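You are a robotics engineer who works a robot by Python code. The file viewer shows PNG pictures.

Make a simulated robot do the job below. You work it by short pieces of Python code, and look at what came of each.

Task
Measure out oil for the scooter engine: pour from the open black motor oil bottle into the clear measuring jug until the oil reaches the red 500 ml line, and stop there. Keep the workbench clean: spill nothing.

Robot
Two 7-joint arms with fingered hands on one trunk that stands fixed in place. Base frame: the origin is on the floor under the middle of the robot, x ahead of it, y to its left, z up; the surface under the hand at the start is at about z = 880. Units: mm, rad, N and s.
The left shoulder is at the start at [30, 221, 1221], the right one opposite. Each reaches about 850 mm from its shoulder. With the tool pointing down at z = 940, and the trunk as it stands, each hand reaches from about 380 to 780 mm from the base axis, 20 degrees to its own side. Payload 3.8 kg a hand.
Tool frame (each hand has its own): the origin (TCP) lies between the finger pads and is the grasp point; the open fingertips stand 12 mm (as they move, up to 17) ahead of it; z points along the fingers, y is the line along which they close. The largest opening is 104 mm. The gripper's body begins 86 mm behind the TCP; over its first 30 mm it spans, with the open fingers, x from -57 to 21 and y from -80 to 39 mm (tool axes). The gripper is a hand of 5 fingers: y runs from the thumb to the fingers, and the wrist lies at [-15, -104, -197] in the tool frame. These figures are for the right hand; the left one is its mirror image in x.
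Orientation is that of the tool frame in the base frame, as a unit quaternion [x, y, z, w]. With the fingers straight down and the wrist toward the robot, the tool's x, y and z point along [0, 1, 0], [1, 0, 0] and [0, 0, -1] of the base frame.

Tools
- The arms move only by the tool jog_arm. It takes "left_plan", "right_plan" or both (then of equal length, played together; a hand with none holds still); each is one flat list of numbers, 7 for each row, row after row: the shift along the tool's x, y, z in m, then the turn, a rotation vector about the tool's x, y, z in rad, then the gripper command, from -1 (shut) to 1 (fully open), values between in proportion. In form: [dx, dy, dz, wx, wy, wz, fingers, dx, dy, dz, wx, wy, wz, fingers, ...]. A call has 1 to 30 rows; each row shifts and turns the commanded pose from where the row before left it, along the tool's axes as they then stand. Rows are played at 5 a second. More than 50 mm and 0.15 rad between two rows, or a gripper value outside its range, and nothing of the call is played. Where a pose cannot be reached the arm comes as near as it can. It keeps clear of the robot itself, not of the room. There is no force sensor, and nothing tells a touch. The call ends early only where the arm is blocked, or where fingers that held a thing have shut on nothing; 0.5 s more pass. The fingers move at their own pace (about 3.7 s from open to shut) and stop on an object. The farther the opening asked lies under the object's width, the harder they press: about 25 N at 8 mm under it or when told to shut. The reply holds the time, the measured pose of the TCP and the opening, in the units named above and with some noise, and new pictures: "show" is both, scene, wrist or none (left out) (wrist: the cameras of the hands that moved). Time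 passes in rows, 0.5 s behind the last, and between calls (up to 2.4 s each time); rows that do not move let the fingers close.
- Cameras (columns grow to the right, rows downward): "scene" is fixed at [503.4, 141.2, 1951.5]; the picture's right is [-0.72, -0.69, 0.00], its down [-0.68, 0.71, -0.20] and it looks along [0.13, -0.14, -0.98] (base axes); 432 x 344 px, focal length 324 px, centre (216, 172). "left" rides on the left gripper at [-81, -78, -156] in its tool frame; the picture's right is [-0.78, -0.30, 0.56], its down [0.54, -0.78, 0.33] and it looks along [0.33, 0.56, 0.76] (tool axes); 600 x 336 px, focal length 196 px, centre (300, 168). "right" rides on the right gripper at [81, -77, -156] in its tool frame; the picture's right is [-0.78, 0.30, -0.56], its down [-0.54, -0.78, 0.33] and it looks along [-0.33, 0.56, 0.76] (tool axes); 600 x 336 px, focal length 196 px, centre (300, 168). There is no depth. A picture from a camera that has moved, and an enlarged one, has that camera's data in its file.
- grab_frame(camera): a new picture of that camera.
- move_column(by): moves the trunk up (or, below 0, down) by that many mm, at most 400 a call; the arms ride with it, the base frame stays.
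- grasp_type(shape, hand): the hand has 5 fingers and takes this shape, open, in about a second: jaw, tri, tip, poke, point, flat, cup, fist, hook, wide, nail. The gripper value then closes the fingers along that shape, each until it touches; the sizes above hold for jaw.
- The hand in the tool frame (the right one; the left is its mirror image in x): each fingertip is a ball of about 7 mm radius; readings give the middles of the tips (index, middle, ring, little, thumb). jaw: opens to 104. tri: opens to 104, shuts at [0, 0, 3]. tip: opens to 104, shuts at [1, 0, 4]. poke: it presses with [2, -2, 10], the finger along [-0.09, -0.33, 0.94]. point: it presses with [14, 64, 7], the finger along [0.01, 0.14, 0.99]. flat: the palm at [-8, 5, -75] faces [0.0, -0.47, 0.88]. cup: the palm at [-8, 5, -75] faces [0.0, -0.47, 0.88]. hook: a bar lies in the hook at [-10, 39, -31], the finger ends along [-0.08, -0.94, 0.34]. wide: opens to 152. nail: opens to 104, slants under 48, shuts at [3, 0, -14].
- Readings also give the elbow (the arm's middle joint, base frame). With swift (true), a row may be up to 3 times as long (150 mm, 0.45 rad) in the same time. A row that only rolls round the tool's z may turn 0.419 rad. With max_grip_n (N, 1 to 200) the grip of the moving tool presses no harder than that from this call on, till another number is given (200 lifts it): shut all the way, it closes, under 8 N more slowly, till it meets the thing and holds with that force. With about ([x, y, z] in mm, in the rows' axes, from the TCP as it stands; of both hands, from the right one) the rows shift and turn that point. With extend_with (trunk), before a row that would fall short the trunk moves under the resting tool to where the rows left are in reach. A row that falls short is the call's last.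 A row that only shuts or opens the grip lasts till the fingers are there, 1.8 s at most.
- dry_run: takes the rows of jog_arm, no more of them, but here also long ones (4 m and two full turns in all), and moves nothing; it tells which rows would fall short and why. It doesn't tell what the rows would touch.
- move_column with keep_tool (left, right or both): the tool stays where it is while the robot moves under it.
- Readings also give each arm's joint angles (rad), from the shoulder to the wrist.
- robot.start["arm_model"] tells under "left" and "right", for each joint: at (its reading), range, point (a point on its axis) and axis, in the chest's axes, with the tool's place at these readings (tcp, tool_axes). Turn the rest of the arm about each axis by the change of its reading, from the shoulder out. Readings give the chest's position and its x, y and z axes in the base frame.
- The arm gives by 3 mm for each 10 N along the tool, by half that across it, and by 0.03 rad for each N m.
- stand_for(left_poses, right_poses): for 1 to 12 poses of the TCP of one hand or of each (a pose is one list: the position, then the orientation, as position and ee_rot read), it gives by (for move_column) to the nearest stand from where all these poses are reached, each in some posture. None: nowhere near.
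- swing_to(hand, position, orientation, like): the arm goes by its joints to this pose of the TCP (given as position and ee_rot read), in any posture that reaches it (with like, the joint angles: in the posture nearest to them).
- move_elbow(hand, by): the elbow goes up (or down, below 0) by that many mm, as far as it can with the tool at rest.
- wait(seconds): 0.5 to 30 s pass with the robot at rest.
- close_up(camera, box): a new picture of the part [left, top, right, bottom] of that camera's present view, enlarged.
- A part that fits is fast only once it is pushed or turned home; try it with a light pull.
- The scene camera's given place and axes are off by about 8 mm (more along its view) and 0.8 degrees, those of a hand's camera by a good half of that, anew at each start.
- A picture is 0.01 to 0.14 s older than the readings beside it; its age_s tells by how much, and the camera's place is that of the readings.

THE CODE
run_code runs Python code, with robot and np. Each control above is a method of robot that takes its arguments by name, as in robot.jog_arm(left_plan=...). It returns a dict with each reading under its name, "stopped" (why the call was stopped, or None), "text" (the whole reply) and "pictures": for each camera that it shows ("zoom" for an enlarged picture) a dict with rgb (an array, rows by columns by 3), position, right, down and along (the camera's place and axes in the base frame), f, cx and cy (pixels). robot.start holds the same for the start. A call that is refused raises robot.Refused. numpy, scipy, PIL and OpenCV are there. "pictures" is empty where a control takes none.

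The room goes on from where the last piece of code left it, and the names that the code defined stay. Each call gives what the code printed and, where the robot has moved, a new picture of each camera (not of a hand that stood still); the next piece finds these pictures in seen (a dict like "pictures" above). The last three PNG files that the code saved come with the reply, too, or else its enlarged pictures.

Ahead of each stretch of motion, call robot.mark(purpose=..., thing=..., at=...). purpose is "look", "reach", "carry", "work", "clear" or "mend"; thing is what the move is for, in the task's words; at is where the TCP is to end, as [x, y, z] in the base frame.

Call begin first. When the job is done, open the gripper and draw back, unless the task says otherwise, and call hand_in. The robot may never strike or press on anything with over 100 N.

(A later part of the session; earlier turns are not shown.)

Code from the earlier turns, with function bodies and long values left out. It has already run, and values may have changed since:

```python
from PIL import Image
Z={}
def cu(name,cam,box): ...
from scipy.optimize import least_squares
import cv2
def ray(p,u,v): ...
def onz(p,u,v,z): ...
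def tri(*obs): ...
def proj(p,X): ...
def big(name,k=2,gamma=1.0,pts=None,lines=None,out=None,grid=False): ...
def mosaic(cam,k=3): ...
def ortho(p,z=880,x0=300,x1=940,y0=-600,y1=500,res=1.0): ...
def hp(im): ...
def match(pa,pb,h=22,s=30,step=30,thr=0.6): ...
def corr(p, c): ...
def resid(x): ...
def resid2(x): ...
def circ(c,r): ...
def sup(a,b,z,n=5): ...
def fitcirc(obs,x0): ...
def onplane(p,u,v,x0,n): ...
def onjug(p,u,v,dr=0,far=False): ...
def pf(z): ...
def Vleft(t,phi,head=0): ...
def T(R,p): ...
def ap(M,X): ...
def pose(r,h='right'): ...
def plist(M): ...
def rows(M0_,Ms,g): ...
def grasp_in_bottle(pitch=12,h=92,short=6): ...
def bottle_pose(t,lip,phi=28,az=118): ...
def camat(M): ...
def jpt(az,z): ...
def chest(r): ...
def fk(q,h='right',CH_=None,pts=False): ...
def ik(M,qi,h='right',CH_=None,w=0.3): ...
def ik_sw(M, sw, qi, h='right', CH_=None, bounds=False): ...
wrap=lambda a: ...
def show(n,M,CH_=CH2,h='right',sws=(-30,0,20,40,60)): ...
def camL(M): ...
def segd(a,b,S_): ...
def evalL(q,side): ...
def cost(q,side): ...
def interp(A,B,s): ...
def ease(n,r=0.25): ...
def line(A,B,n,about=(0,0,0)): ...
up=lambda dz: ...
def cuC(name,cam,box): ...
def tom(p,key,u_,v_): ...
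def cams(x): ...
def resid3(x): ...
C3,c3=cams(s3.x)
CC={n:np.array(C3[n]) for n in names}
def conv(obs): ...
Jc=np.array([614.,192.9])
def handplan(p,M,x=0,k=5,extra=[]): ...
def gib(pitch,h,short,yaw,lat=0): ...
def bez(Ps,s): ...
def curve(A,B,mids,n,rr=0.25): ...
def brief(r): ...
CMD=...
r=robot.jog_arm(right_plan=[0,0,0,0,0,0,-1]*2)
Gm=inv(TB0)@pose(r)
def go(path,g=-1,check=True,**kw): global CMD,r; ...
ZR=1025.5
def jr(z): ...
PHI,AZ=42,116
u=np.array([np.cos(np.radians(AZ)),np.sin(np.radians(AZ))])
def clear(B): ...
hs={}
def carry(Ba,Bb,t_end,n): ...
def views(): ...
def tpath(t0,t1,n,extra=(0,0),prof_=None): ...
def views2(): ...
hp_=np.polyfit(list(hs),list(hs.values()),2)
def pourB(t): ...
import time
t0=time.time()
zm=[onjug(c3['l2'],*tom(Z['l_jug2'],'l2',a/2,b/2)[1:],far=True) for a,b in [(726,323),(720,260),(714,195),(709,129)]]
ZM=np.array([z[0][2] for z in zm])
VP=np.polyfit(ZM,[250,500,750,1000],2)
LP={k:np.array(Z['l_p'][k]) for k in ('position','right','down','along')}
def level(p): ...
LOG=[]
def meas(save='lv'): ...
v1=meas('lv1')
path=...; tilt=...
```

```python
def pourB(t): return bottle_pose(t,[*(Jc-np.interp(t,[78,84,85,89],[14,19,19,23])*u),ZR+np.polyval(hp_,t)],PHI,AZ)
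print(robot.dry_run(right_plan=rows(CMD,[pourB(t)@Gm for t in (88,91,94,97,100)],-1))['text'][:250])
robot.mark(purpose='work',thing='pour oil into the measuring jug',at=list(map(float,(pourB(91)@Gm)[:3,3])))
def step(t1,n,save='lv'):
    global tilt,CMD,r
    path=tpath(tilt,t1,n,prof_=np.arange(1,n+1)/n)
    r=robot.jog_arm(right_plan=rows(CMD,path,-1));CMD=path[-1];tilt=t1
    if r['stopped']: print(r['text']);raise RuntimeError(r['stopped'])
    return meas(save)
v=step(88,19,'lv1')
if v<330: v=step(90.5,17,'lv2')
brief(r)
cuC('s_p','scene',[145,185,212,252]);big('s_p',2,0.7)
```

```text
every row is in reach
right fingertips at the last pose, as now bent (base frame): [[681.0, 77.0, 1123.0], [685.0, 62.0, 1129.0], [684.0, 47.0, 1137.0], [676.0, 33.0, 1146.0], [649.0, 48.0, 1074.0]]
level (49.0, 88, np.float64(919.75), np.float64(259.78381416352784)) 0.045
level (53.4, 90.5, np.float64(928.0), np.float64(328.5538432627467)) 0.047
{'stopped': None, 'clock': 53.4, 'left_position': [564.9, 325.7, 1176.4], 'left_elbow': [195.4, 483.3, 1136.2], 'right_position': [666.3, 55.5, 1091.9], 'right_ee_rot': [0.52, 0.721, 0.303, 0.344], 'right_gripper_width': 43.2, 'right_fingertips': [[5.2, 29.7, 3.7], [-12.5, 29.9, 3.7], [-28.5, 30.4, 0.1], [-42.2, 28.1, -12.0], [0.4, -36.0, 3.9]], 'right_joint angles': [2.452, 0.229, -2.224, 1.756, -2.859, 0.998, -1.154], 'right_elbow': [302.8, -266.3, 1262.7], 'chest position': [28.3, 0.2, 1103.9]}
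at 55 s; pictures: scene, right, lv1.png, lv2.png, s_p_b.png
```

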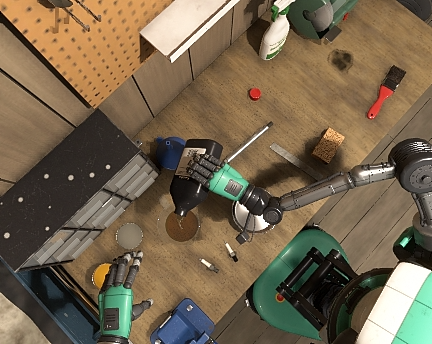

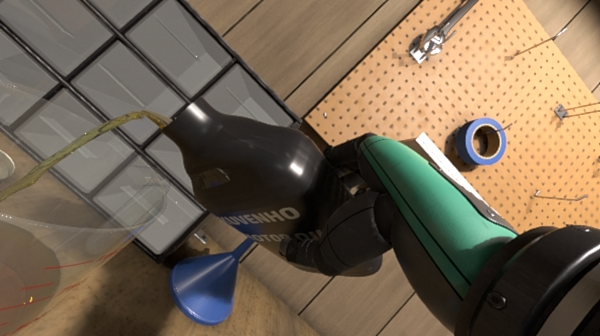

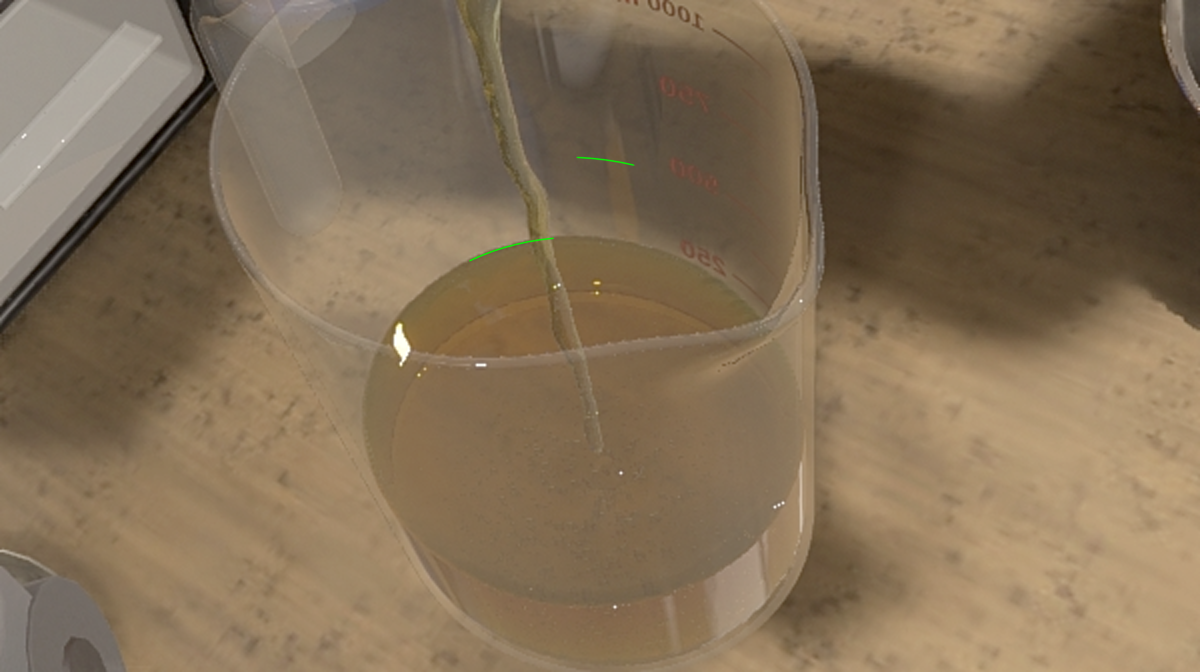

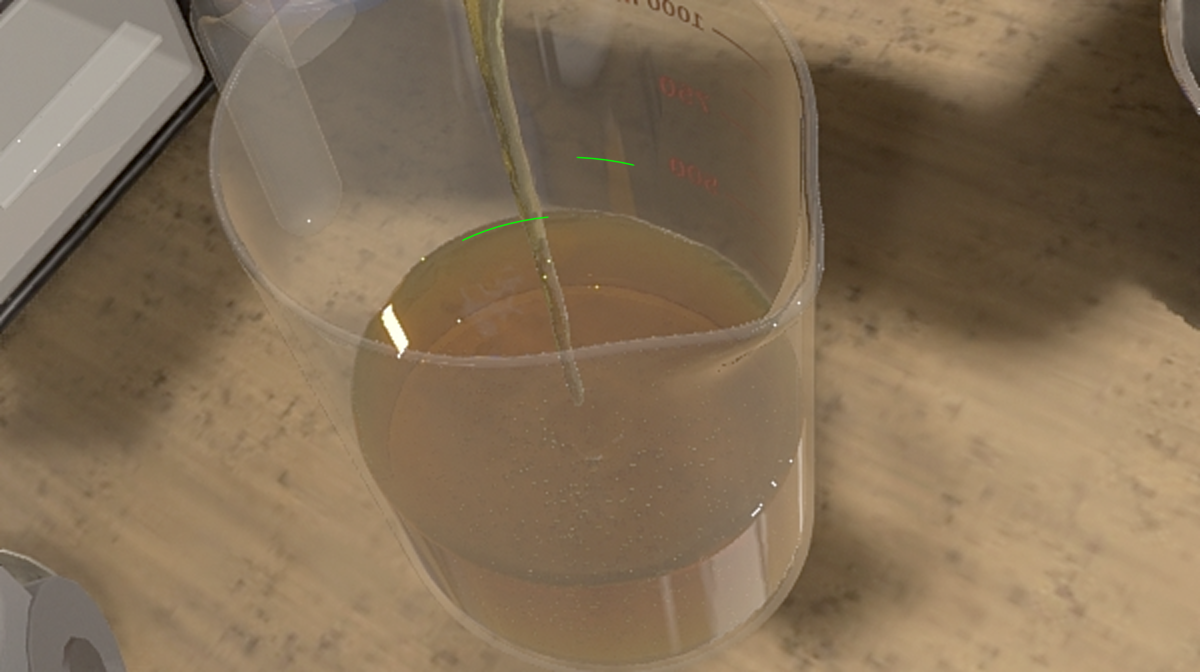

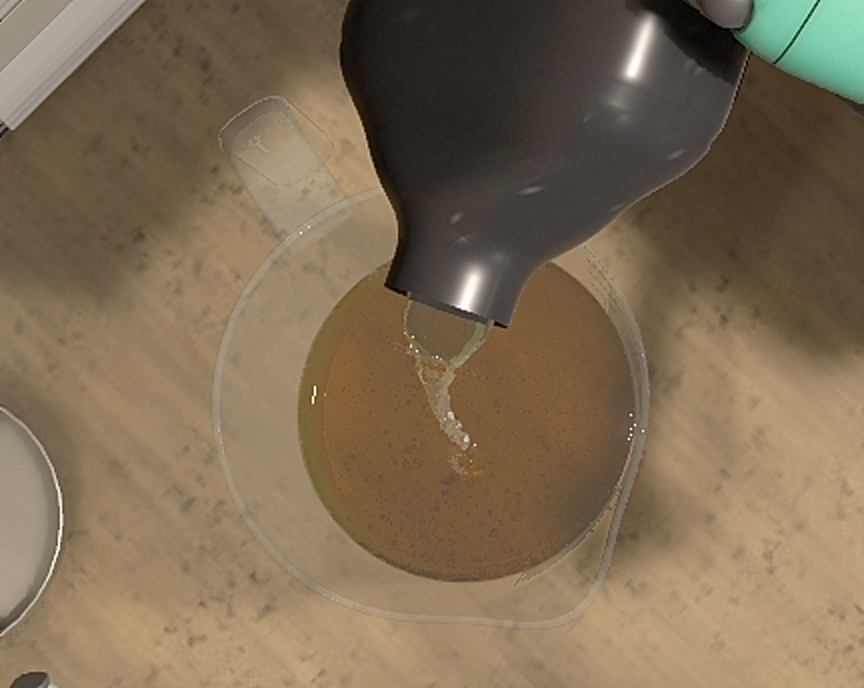

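```python
ends=[((369,277),(726,323)),((349,237.5),(720,260)),((327,195.5),(714,195)),((304,151),(709,129))]
for a,b in ends:
    x,e=tri((c3['r0'],*tom(Z['r_jug2'],'r0',*a)[1:]),(c3['l2'],*tom(Z['l_jug2'],'l2',b[0]/2,b[1]/2)[1:]));print(x,np.linalg.norm(x[:2]-Jc)-jr(x[2]),e[0])
def meas(save='lv'):
    q=robot.close_up(camera='left',box=[330,180,420,255]);p=corr(q['pictures']['zoom'],CC['left'])
    z,Vv,s_,p=level(p);LOG.append((r['clock'],tilt,float(z),float(Vv)));print('level',LOG[-1],round(float(s_),3));Z[save]=p
    big(p,2,0.7,lines=[circ([*Jc,z],jr(z)-1.7)[86:92],circ([*Jc,ZM[1]],jr(ZM[1])-1.7)[77:82]],out=save)
    return Vv
v=meas('lv1')
print('rim',fitcirc([(Z['lv1'],a/2,b/2) for a,b in [(210,150),(235,55),(235,242),(320,328),(420,361),(770,5)]],[*Jc,1025.5,59]))
for nm,ptsl in [('88',[(590,604),(570,236),(365,415),(420,292),(700,263),(440,548),(740,553)]),('90.5',[(590,583),(570,210),(353,390),(420,260),(700,240),(440,535),(740,527)])]:
    s_=least_squares(lambda x:[np.linalg.norm(onz(Z['lv1'],a/2,b/2,x[0])[:2]-Jc)-x[1] for a,b in ptsl],[925,51]);print(nm,s_.x,s_.x[1]-jr(s_.x[0]),s_.fun)
if v<410: v=step(93,16,'lv2')
brief(r)
```

```text
[601.136 141.438 916.328] 1.213132582315879 0.008034903113203448
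[600.763 139.64  946.293] 0.9983429495556564 0.0007959553709426507
[600.276 137.87  974.774] 0.8849860111188121 0.11596678584950587
[ 599.696  136.046 1001.481] 0.9683827161687546 0.12370982026697111
level (53.4, 90.5, 934.25, 381.3390352206749) 0.044
rim (array([ 439.698,  375.768, 1313.969,    0.   ]), np.float64(1.6849170727978617e-06))
88 [921.402  49.648] -2.531306458913811 [ 0.519 -0.181 -0.693 -0.215  1.164 -1.47   0.876]
90.5 [931.562  50.121] -2.7537840433858136 [ 0.52  -0.094 -0.456 -0.21   0.851 -1.306  0.694]
level (61.6, 93, 939.25, 423.9934071029644) 0.039
{'stopped': None, 'clock': 61.6, 'left_position': [564.7, 325.9, 1176.5], 'left_elbow': [195.4, 483.3, 1136.2], 'right_position': [663.8, 55.7, 1096.1], 'right_ee_rot': [0.51, 0.723, 0.295, 0.36], 'right_gripper_width': 43.2, 'right_fingertips': [[5.2, 29.7, 3.7], [-12.5, 29.9, 3.7], [-28.5, 30.4, 0.1], [-42.2, 28.1, -12.0], [0.4, -36.0, 3.9]], 'right_joint angles': [2.464, 0.22, -2.232, 1.756, -2.861, 1.002, -1.176], 'right_elbow': [302.4, -262.5, 1269.1], 'chest position': [28.0, 0.3, 1103.9]}
at 62 s; pictures: scene, right, lv1.png, lv2.png
```

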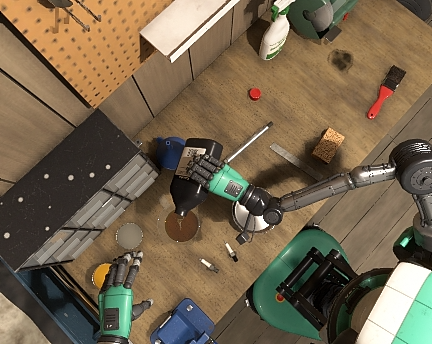

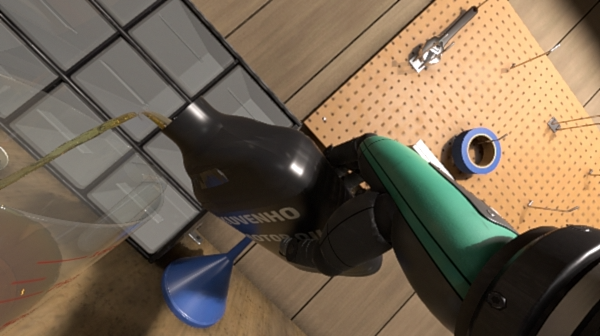

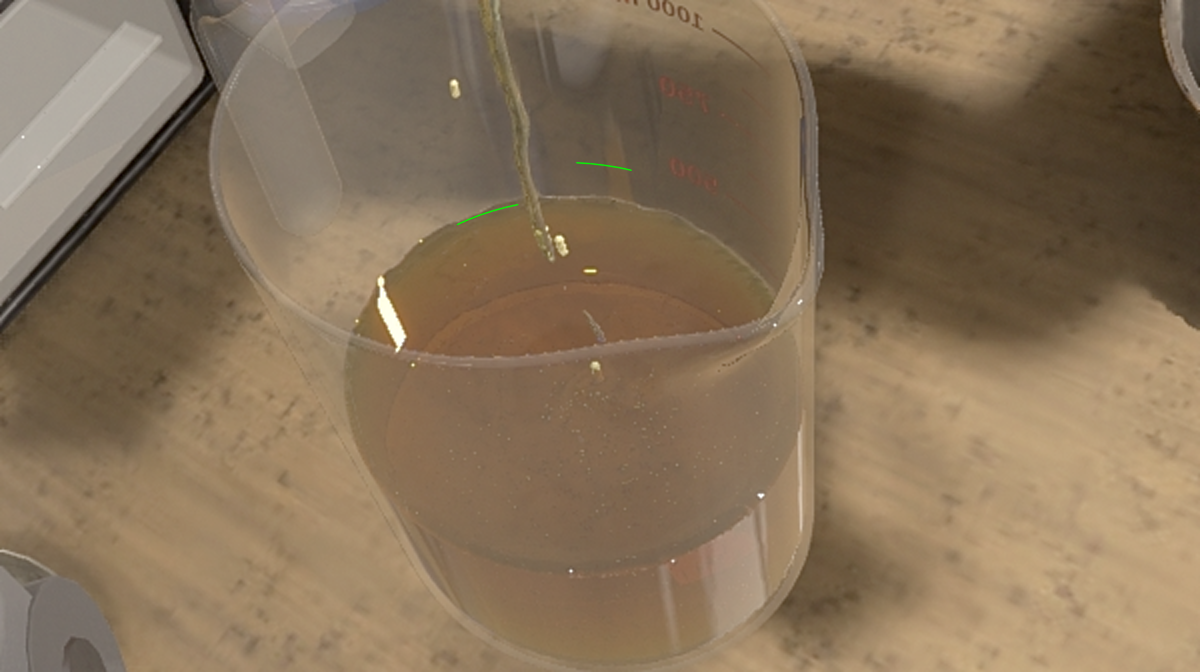

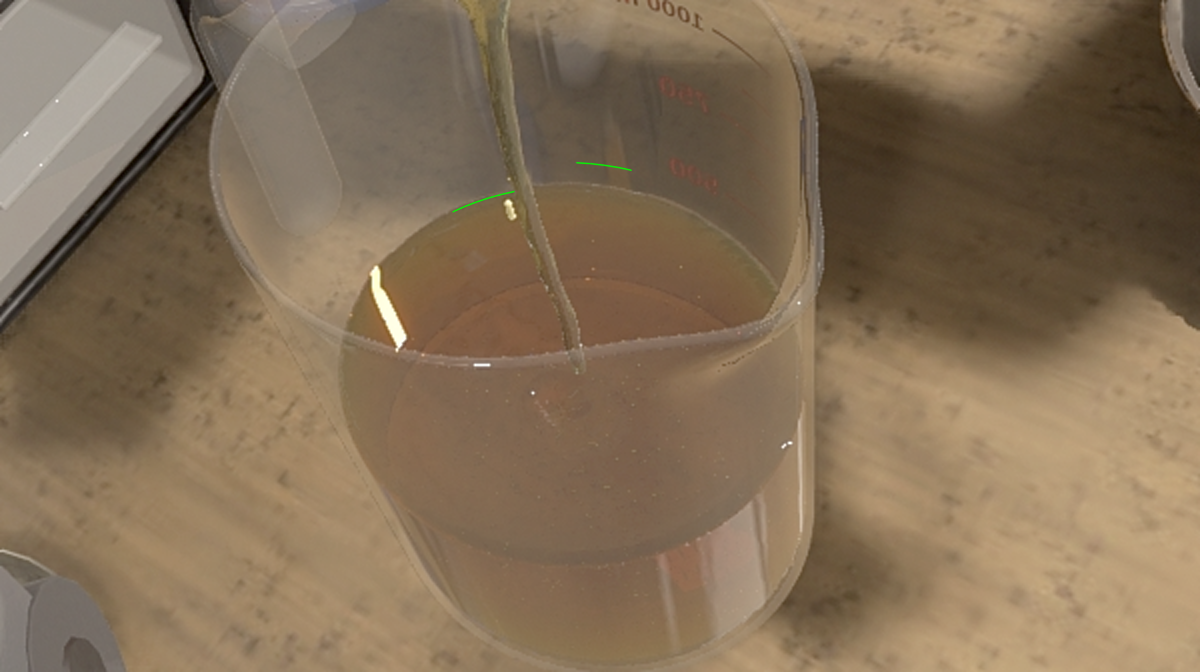

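```python
v=meas('lv1');k=0
while v<461 and k<8:
    k+=1
    if v<447 or k>2: v=step(tilt+0.5,3,'lv1')
    else:
        r=robot.wait(seconds=0.5);v=meas('lv1')
path=tpath(tilt,76,8)
go(path,check=False);tilt=76
r=robot.wait(seconds=1.0)
meas('lv2')
cuC('r_p','right',[0,80,440,336]);big('r_p',2,0.7)
```

```text
level (61.6, 93, 942.5, 451.92191289038726) 0.04
level (66.3, 93, 943.75, 462.706267717144) 0.047
{'stopped': None, 'clock': 69.1, 'left_position': [564.8, 325.8, 1176.5], 'left_elbow': [195.4, 483.3, 1136.2], 'right_position': [663.1, 60.9, 1077.1], 'right_ee_rot': [0.573, 0.698, 0.355, 0.241], 'right_gripper_width': 43.2, 'right_fingertips': [[5.2, 29.7, 3.7], [-12.5, 29.9, 3.7], [-28.5, 30.4, 0.1], [-42.2, 28.1, -12.0], [0.4, -36.0, 3.9]], 'right_joint angles': [2.367, 0.283, -2.15, 1.756, -2.85, 0.993, -1.009], 'right_elbow': [315.3, -280.1, 1242.0], 'chest position': [28.1, 0.2, 1103.9]}
err [ 0.209 -1.927 -0.884] [0.207 0.195 0.332]
level (70.1, 76, 941.25, 441.16123685896) 0.02
at 70 s; pictures: scene, right, lv1.png, lv2.png, r_p_b.png
```

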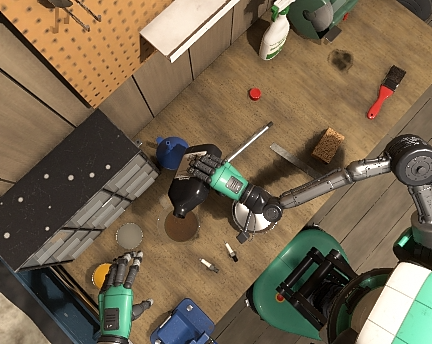

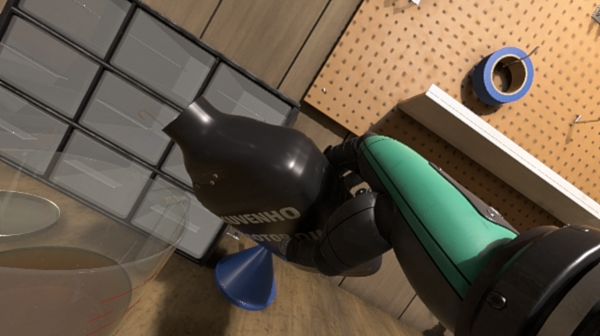

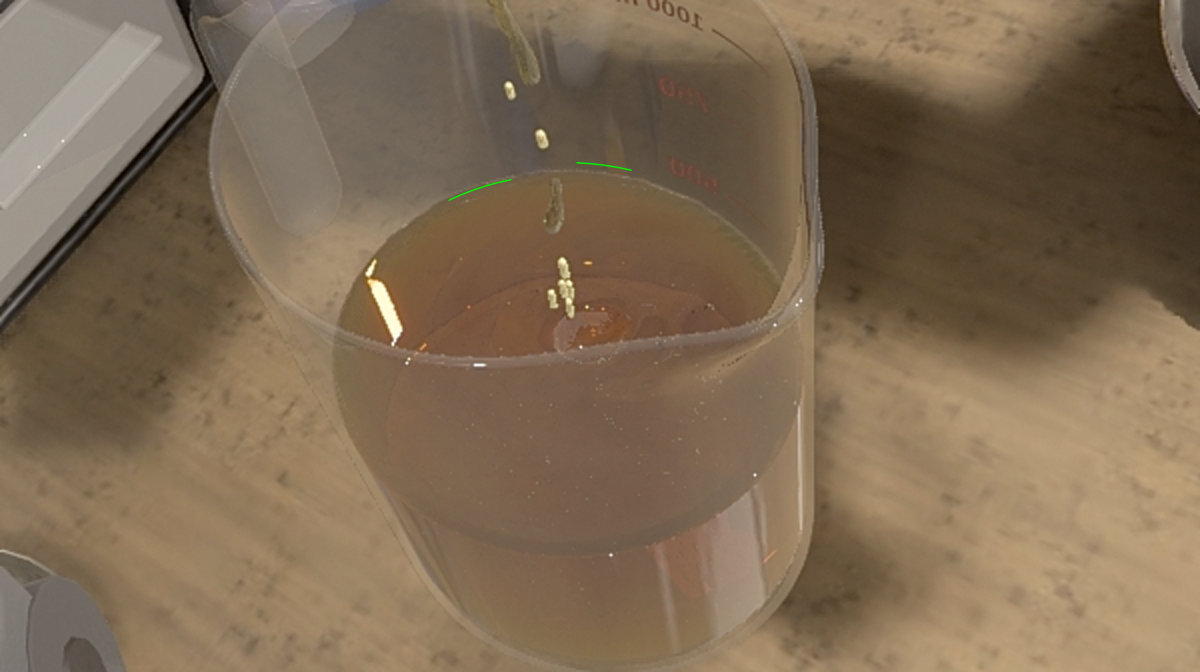

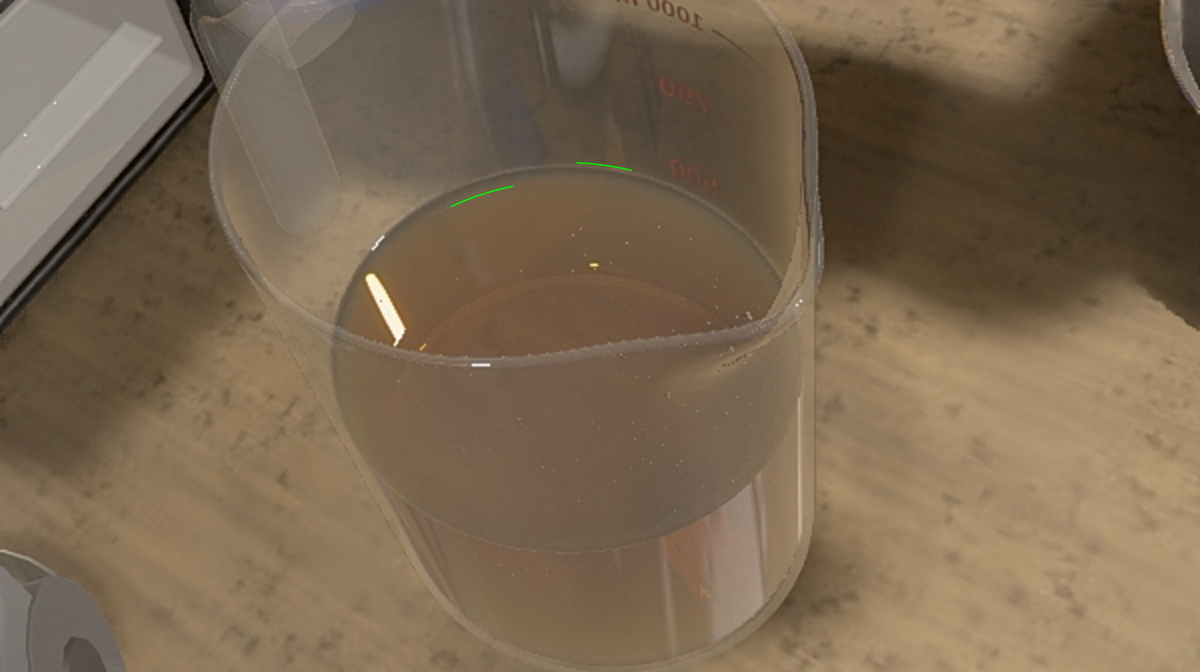

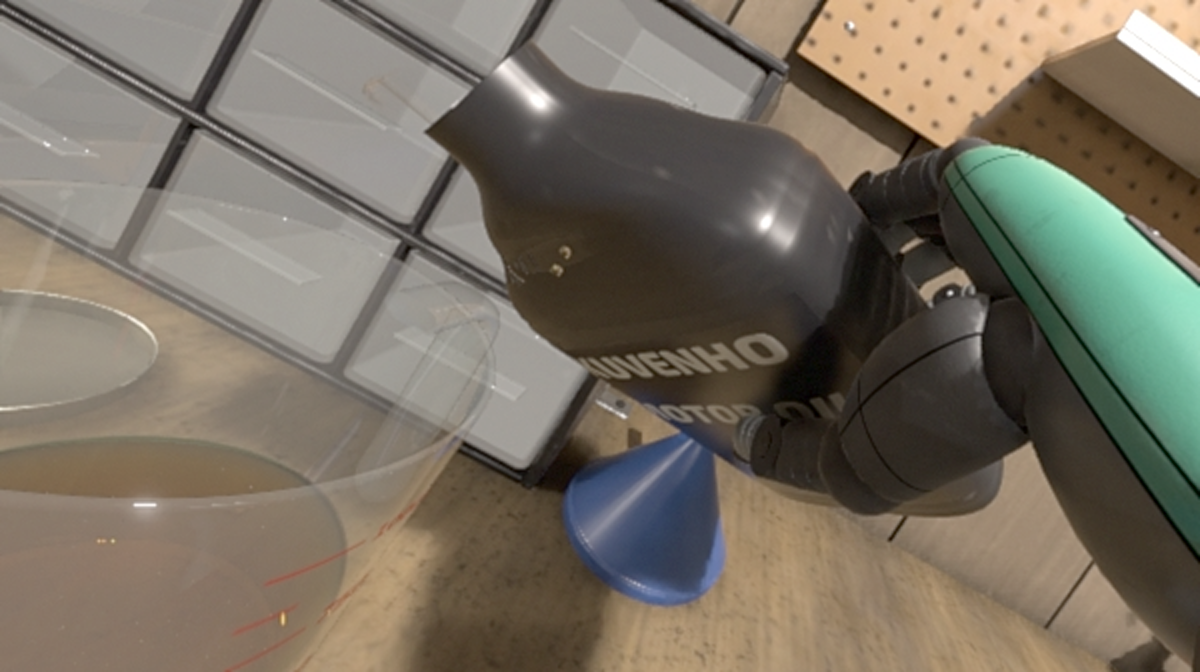

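```python
cuC('l_f','left',[330,172,420,255]);cuC('r_f','right',[0,140,230,336]);cuC('s_f','scene',[150,194,207,251])
big('l_f',3,0.7);big('r_f',3,0.7);big('s_f',3,0.7)
```

```text
at 70 s; pictures: l_f_b.png, r_f_b.png, s_f_b.png
```

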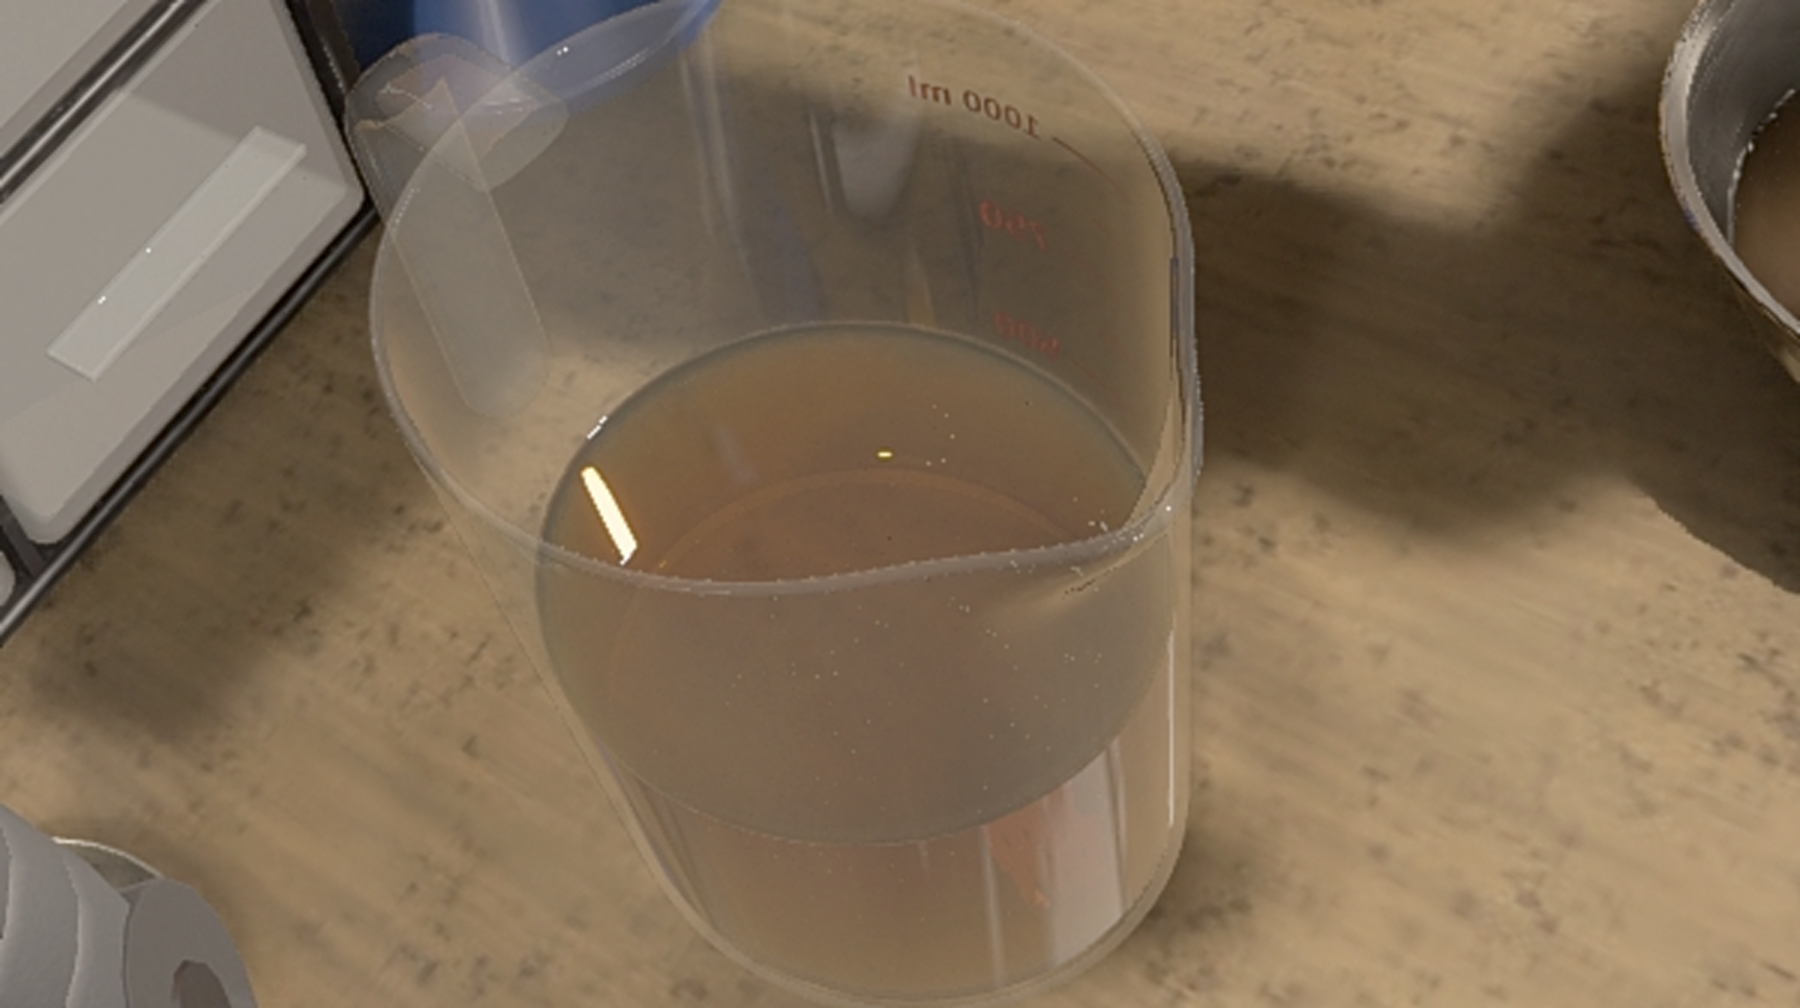

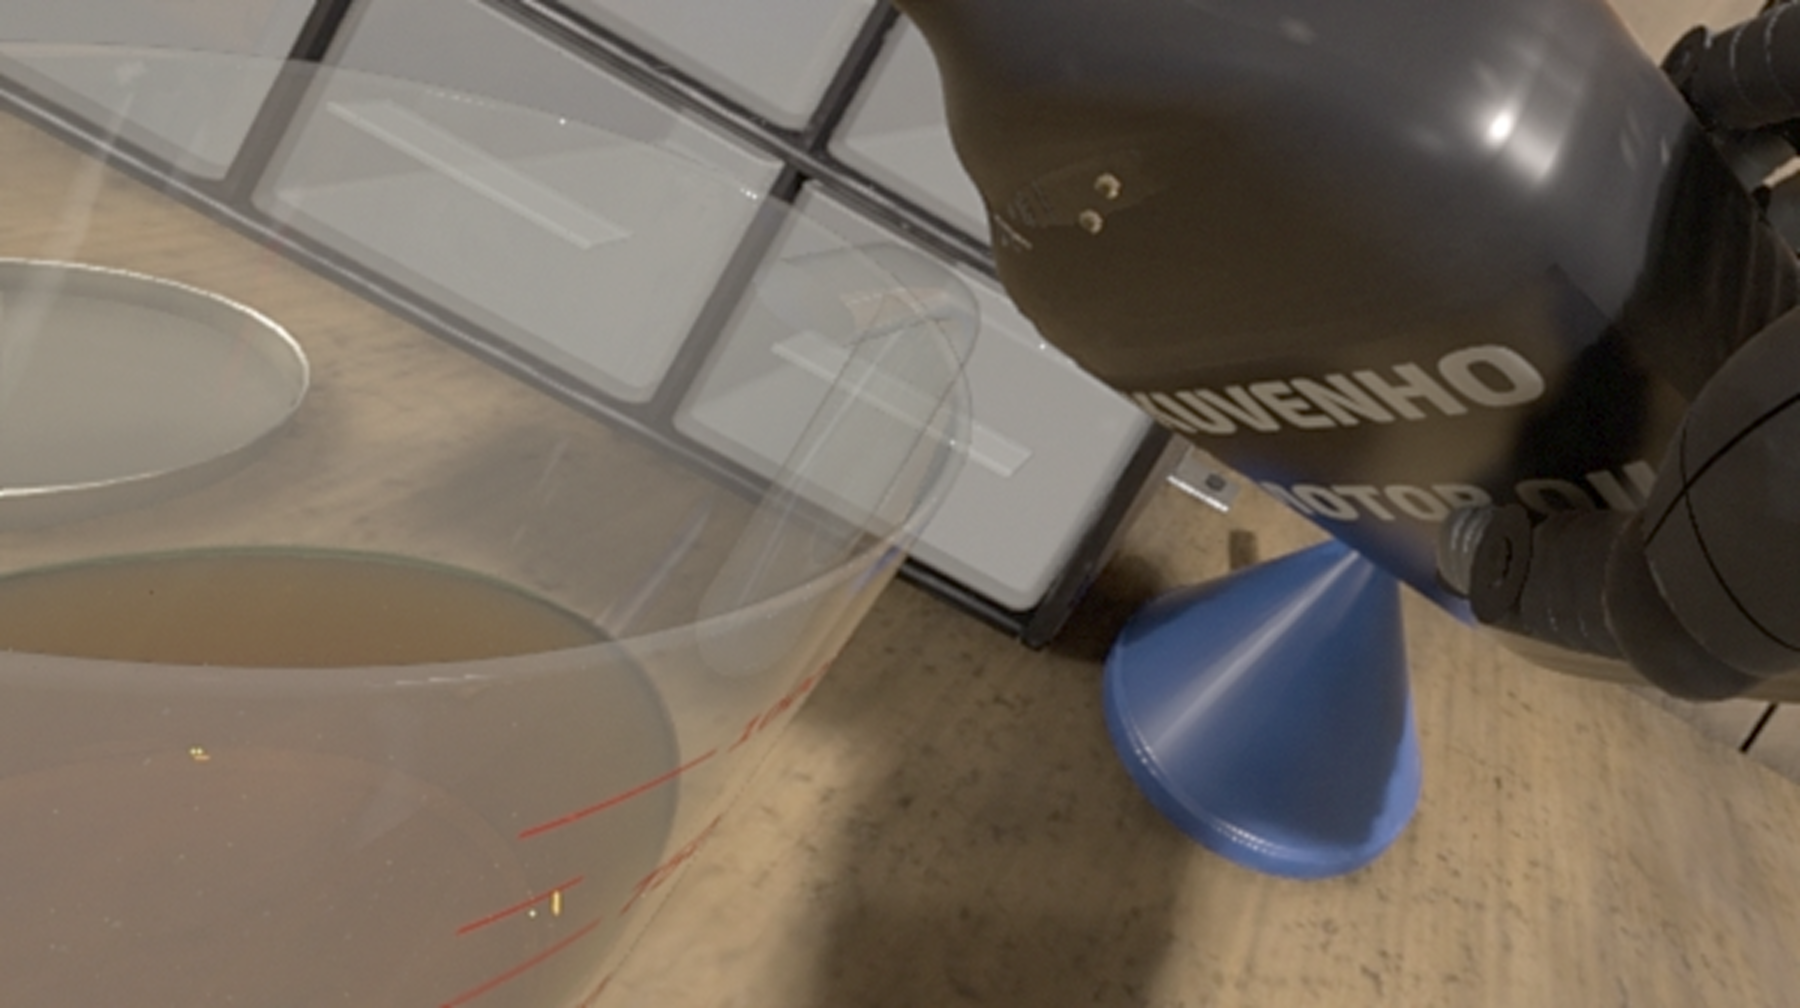

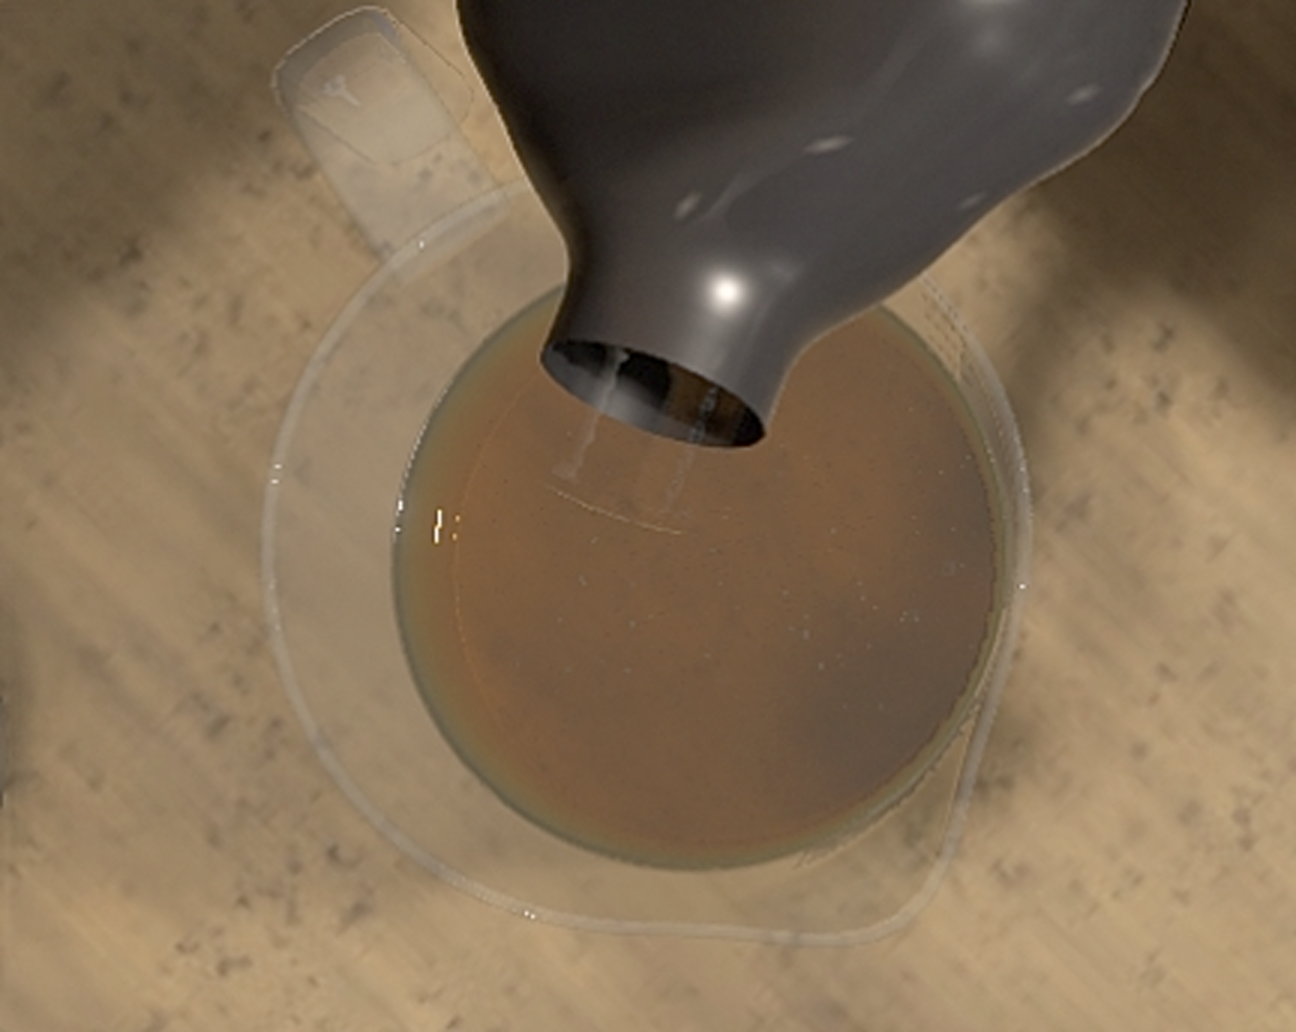

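```python
OB={'l':dict(p=Z['l_f'],oil=[(850,321),(750,334),(660,372),(590,432),(545,508),(534,585),(556,680),(640,782),(740,829),(865,845),(985,825),(1075,778),(1150,680),(1135,465),(1070,390),(960,335)],rim=[(370,300),(385,222),(455,120),(600,25),(1050,38),(1130,112),(1180,200),(405,440),(480,520)],m={(3,1):(1053,138),(1,1):(1068,359)}),
'r':dict(p=Z['r_f'],oil=[(0,575),(130,551),(270,544),(420,557),(530,590),(620,642),(668,705),(680,770),(660,860),(610,945)],rim=[(100,43),(300,60),(500,102),(700,170),(900,285),(972,420),(905,548)],m={(3,0):(521,835),(3,1):(718,751),(2,1):(602,920)}),
's':dict(p=Z['s_f'],oil=[(392,570),(410,462),(470,355),(540,298),(900,320),(965,400),(1006,560),(930,772),(820,848),(700,871),(560,837),(450,742)],rim=[(261,550),(290,400),(380,265),(500,190),(1000,380),(1032,530),(310,745),(420,865)],m={}),
'r0':dict(p=c3['r0'],k=1,oil=[],rim=[(271,215),(250,171),(240,264),(90,295)],m={(i,j):tom(Z['r_jug2'],'r0',*uv)[1:] for (i,j),uv in {(3,0):(219,168.5),(3,1):(304,151),(2,0):(251,213),(2,1):(327,195.5),(1,0):(280,254.5),(1,1):(349,237.5),(0,0):(307,294),(0,1):(369,277)}.items()}),
'l2':dict(p=c3['l2'],k=1,oil=[],rim=[tom(Z['l_jug2'],'l2',a/2,b/2)[1:] for a,b in [(313,235),(345,322),(420,377),(580,41),(700,66),(765,130)]],m={(i,1):tom(Z['l_jug2'],'l2',a/2,b/2)[1:] for i,(a,b) in enumerate([(726,323),(720,260),(714,195),(709,129)])})}
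def jf(x):
    c=x[:2];zr,rr_,zo,ro=x[2:6];zm_=x[6:10];az_=x[10:12];rm,sl=x[12:14];out=[]
    for i,(k,o) in enumerate(OB.items()):
        dc=x[14+6*i:20+6*i];p=corr(o['p'],dc*[1,1,1,.001,.001,.001]);kk=o.get('k',3)
        out+=[(np.linalg.norm(onz(p,a/kk,b/kk,zo)[:2]-c)-ro)/.3 for a,b in o['oil']]
        out+=[(np.linalg.norm(onz(p,a/kk,b/kk,zr)[:2]-c)-rr_)/.4 for a,b in o['rim']]
        for (m,j),(a,b) in o['m'].items():
            X=np.r_[c+(rm+sl*(zm_[m]-946))*np.array([np.cos(az_[j]),np.sin(az_[j])]),zm_[m]];o_,d_=ray(p,a/kk,b/kk);out+=list(np.cross(X-o_,d_)/.3)
        out+=list(dc/[1.5,1.5,1.5,2,2,2])
    return np.array(out)
s_=least_squares(jf,np.r_[Jc,1025.5,60,946,52,916.3,946.3,974.8,1001.5,np.radians([-122,-104]),55,.068,np.zeros(30)])
cov=np.linalg.inv(s_.jac.T@s_.jac);print(s_.x[:14],np.sqrt(np.mean(s_.fun**2)))
dz=s_.x[4]-s_.x[7];print('oil - line',dz,'+-',np.sqrt(cov[4,4]+cov[7,7]-2*cov[4,7]),'ml',500+dz*8.55)
```

```text
[ 613.712  193.419 1025.472   59.715  944.53    52.054  917.53   947.682  976.016 1002.366   -2.133   -1.826   55.303    0.065] 0.8910537695527271
oil - line -3.1519033810825476 +- 0.38848231999225596 ml 473.05122609174424
at 70 s; pictures: none, as the robot has not moved
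```

```python
def prof_img(p,azd,zs):
    p=dict(p);p.update(LP)
    im=cv2.GaussianBlur(p['rgb'].astype(np.float32),(0,0),0.6)
    A,Zz=np.meshgrid(np.radians(azd),zs);rr=jr(Zz)-1.7
    uv=proj(p,np.c_[(Jc[0]+rr*np.cos(A)).ravel(),(Jc[1]+rr*np.sin(A)).ravel(),Zz.ravel()]).reshape(A.shape+(2,)).astype(np.float32)-.5
    return cv2.remap(im,uv[...,0],uv[...,1],cv2.INTER_LINEAR)
zs=np.arange(932,960,.1)
def lev2(p):
    out=[]
    for azd,sg in [(np.arange(-22,18,2.),1),(np.arange(160,200,2.),-1)]:
        g_=np.log(prof_img(p,azd,zs).mean(2));k=14
        dd=np.array([g_[i:i+k].mean(0)-g_[i-k:i].mean(0) for i in range(k,len(zs)-k)])*sg
        out.append(float(zs[dd.mean(1).argmax()+k].round(1)))
    return out
Z['keep1'],Z['keep2']=Z['lv1'],Z['lv2']
meas('lv3')
for n in ('keep1','keep2','l_f','lv3'): print(n,lev2(Z[n]))
st=np.vstack([prof_img(Z[n],np.arange(-130,230,.3),np.arange(965,925,-.2)) for n in ('keep1','keep2','lv3')])
Image.fromarray((255*(st/255)**.7).astype(np.uint8)).save('a.png')
```

```text
level (70.1, 76, 942.0, 447.6148010223766) 0.021
keep1 [944.2, 944.6]
keep2 [945.8, 947.1]
l_f [945.9, 947.3]
lv3 [945.8, 947.1]
at 70 s; pictures: lv3.png, a.png
```

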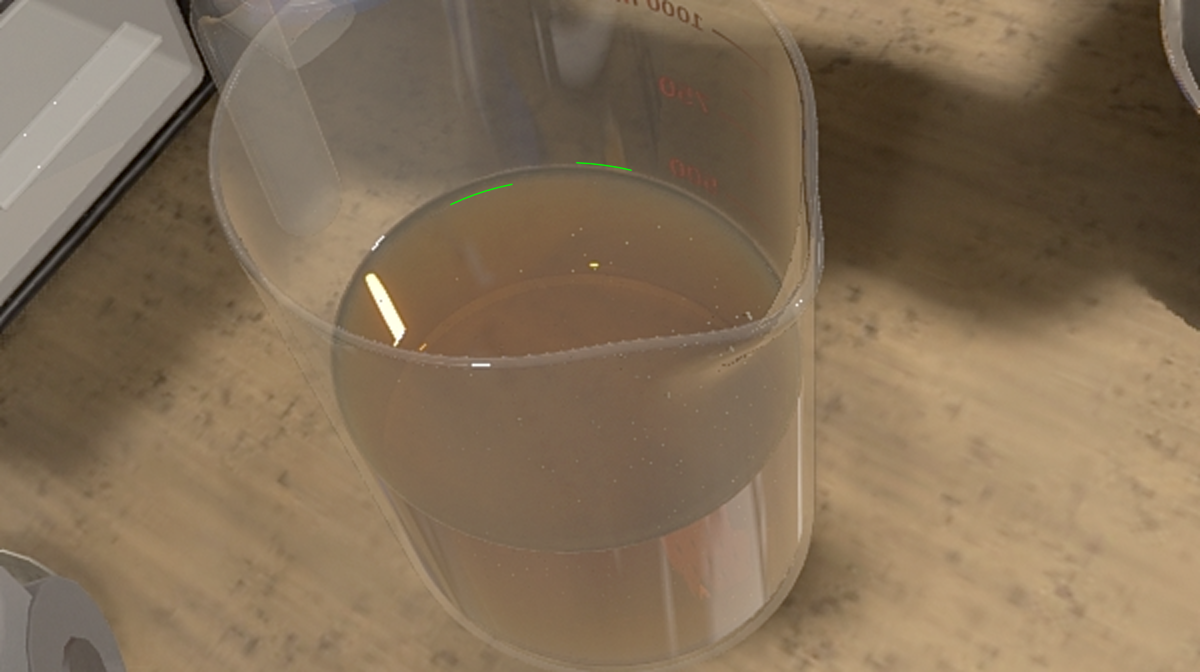

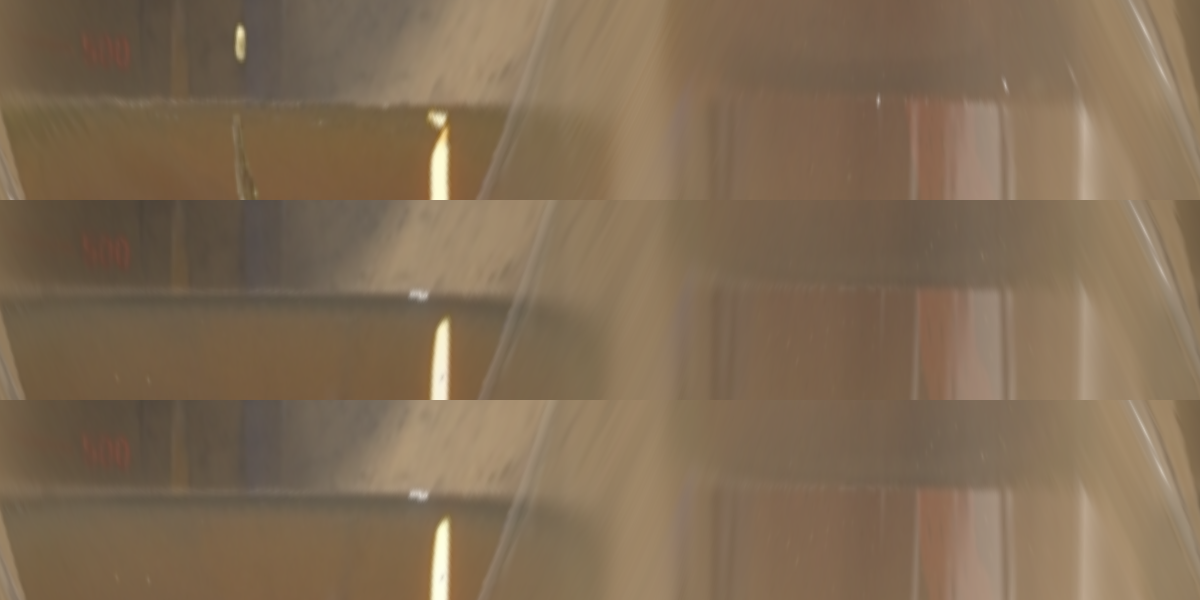

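```python
v=np.array([.7,1.6,2.3,2.4,2.3,2.0,1.7,1.4,1.1,.8,.6,.45,.35,.25]);ss=np.cumsum(v)/v.sum()
path=tpath(76,94.3,14,(0,0),ss)
robot.mark(purpose='work',thing='pour oil into the measuring jug',at=list(map(float,path[-1][:3,3])))
go(path);tilt=94.3
def meas2(save='lv1'):
    q=robot.close_up(camera='left',box=[330,180,420,255]);p=corr(q['pictures']['zoom'],CC['left']);Z[save]=p
    l=lev2(p);print(r['clock'],tilt,l,level(p)[0]);big(p,2,0.7,out=save);return np.mean(l)
z=meas2();k=0
while z<947.3 and k<6:
    k+=1
    if k>=3 and z<946.8:
        path=tpath(tilt,tilt+.4,2);r=robot.jog_arm(right_plan=rows(CMD,path,-1));CMD=path[-1];tilt+=.4
    else: r=robot.wait(seconds=0.5)
    z=meas2()
go(tpath(tilt,72,9),check=False);tilt=72
r=robot.wait(seconds=1.0)
meas2('lv2')
```

```text
{'stopped': None, 'clock': 73.1, 'left_position': [564.6, 325.9, 1176.6], 'left_elbow': [195.4, 483.3, 1136.2], 'right_position': [663.7, 56.7, 1096.8], 'right_ee_rot': [0.505, 0.724, 0.291, 0.368], 'right_gripper_width': 43.2, 'right_fingertips': [[5.2, 29.7, 3.7], [-12.5, 29.9, 3.7], [-28.5, 30.4, 0.1], [-42.2, 28.1, -12.0], [0.4, -36.0, 3.9]], 'right_joint angles': [2.468, 0.213, -2.239, 1.758, -2.864, 1.005, -1.187], 'right_elbow': [302.4, -261.5, 1269.8], 'chest position': [27.8, 0.3, 1104.3]}
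err [ 0.215 -2.244 -2.336] [0.174 0.346 0.182]
73.1 94.3 [947.9, 944.3] 946.75
74.6 94.3 [949.4, 945.9] 948.25
{'stopped': None, 'clock': 77.6, 'left_position': [564.8, 325.8, 1176.5], 'left_elbow': [195.4, 483.3, 1136.2], 'right_position': [661.9, 60.4, 1072.6], 'right_ee_rot': [0.585, 0.692, 0.365, 0.212], 'right_gripper_width': 43.2, 'right_fingertips': [[5.2, 29.7, 3.7], [-12.5, 29.9, 3.7], [-28.5, 30.4, 0.1], [-42.2, 28.1, -12.0], [0.4, -36.0, 3.9]], 'right_joint angles': [2.344, 0.302, -2.135, 1.758, -2.847, 0.983, -0.974], 'right_elbow': [318.1, -283.7, 1238.6], 'chest position': [28.0, 0.3, 1104.3]}
err [-0.812 -3.183 -1.294] [0.514 0.09  0.092]
78.7 72 [949.2, 950.6] 945.75
at 79 s; pictures: scene, right, lv1.png, lv2.png
```

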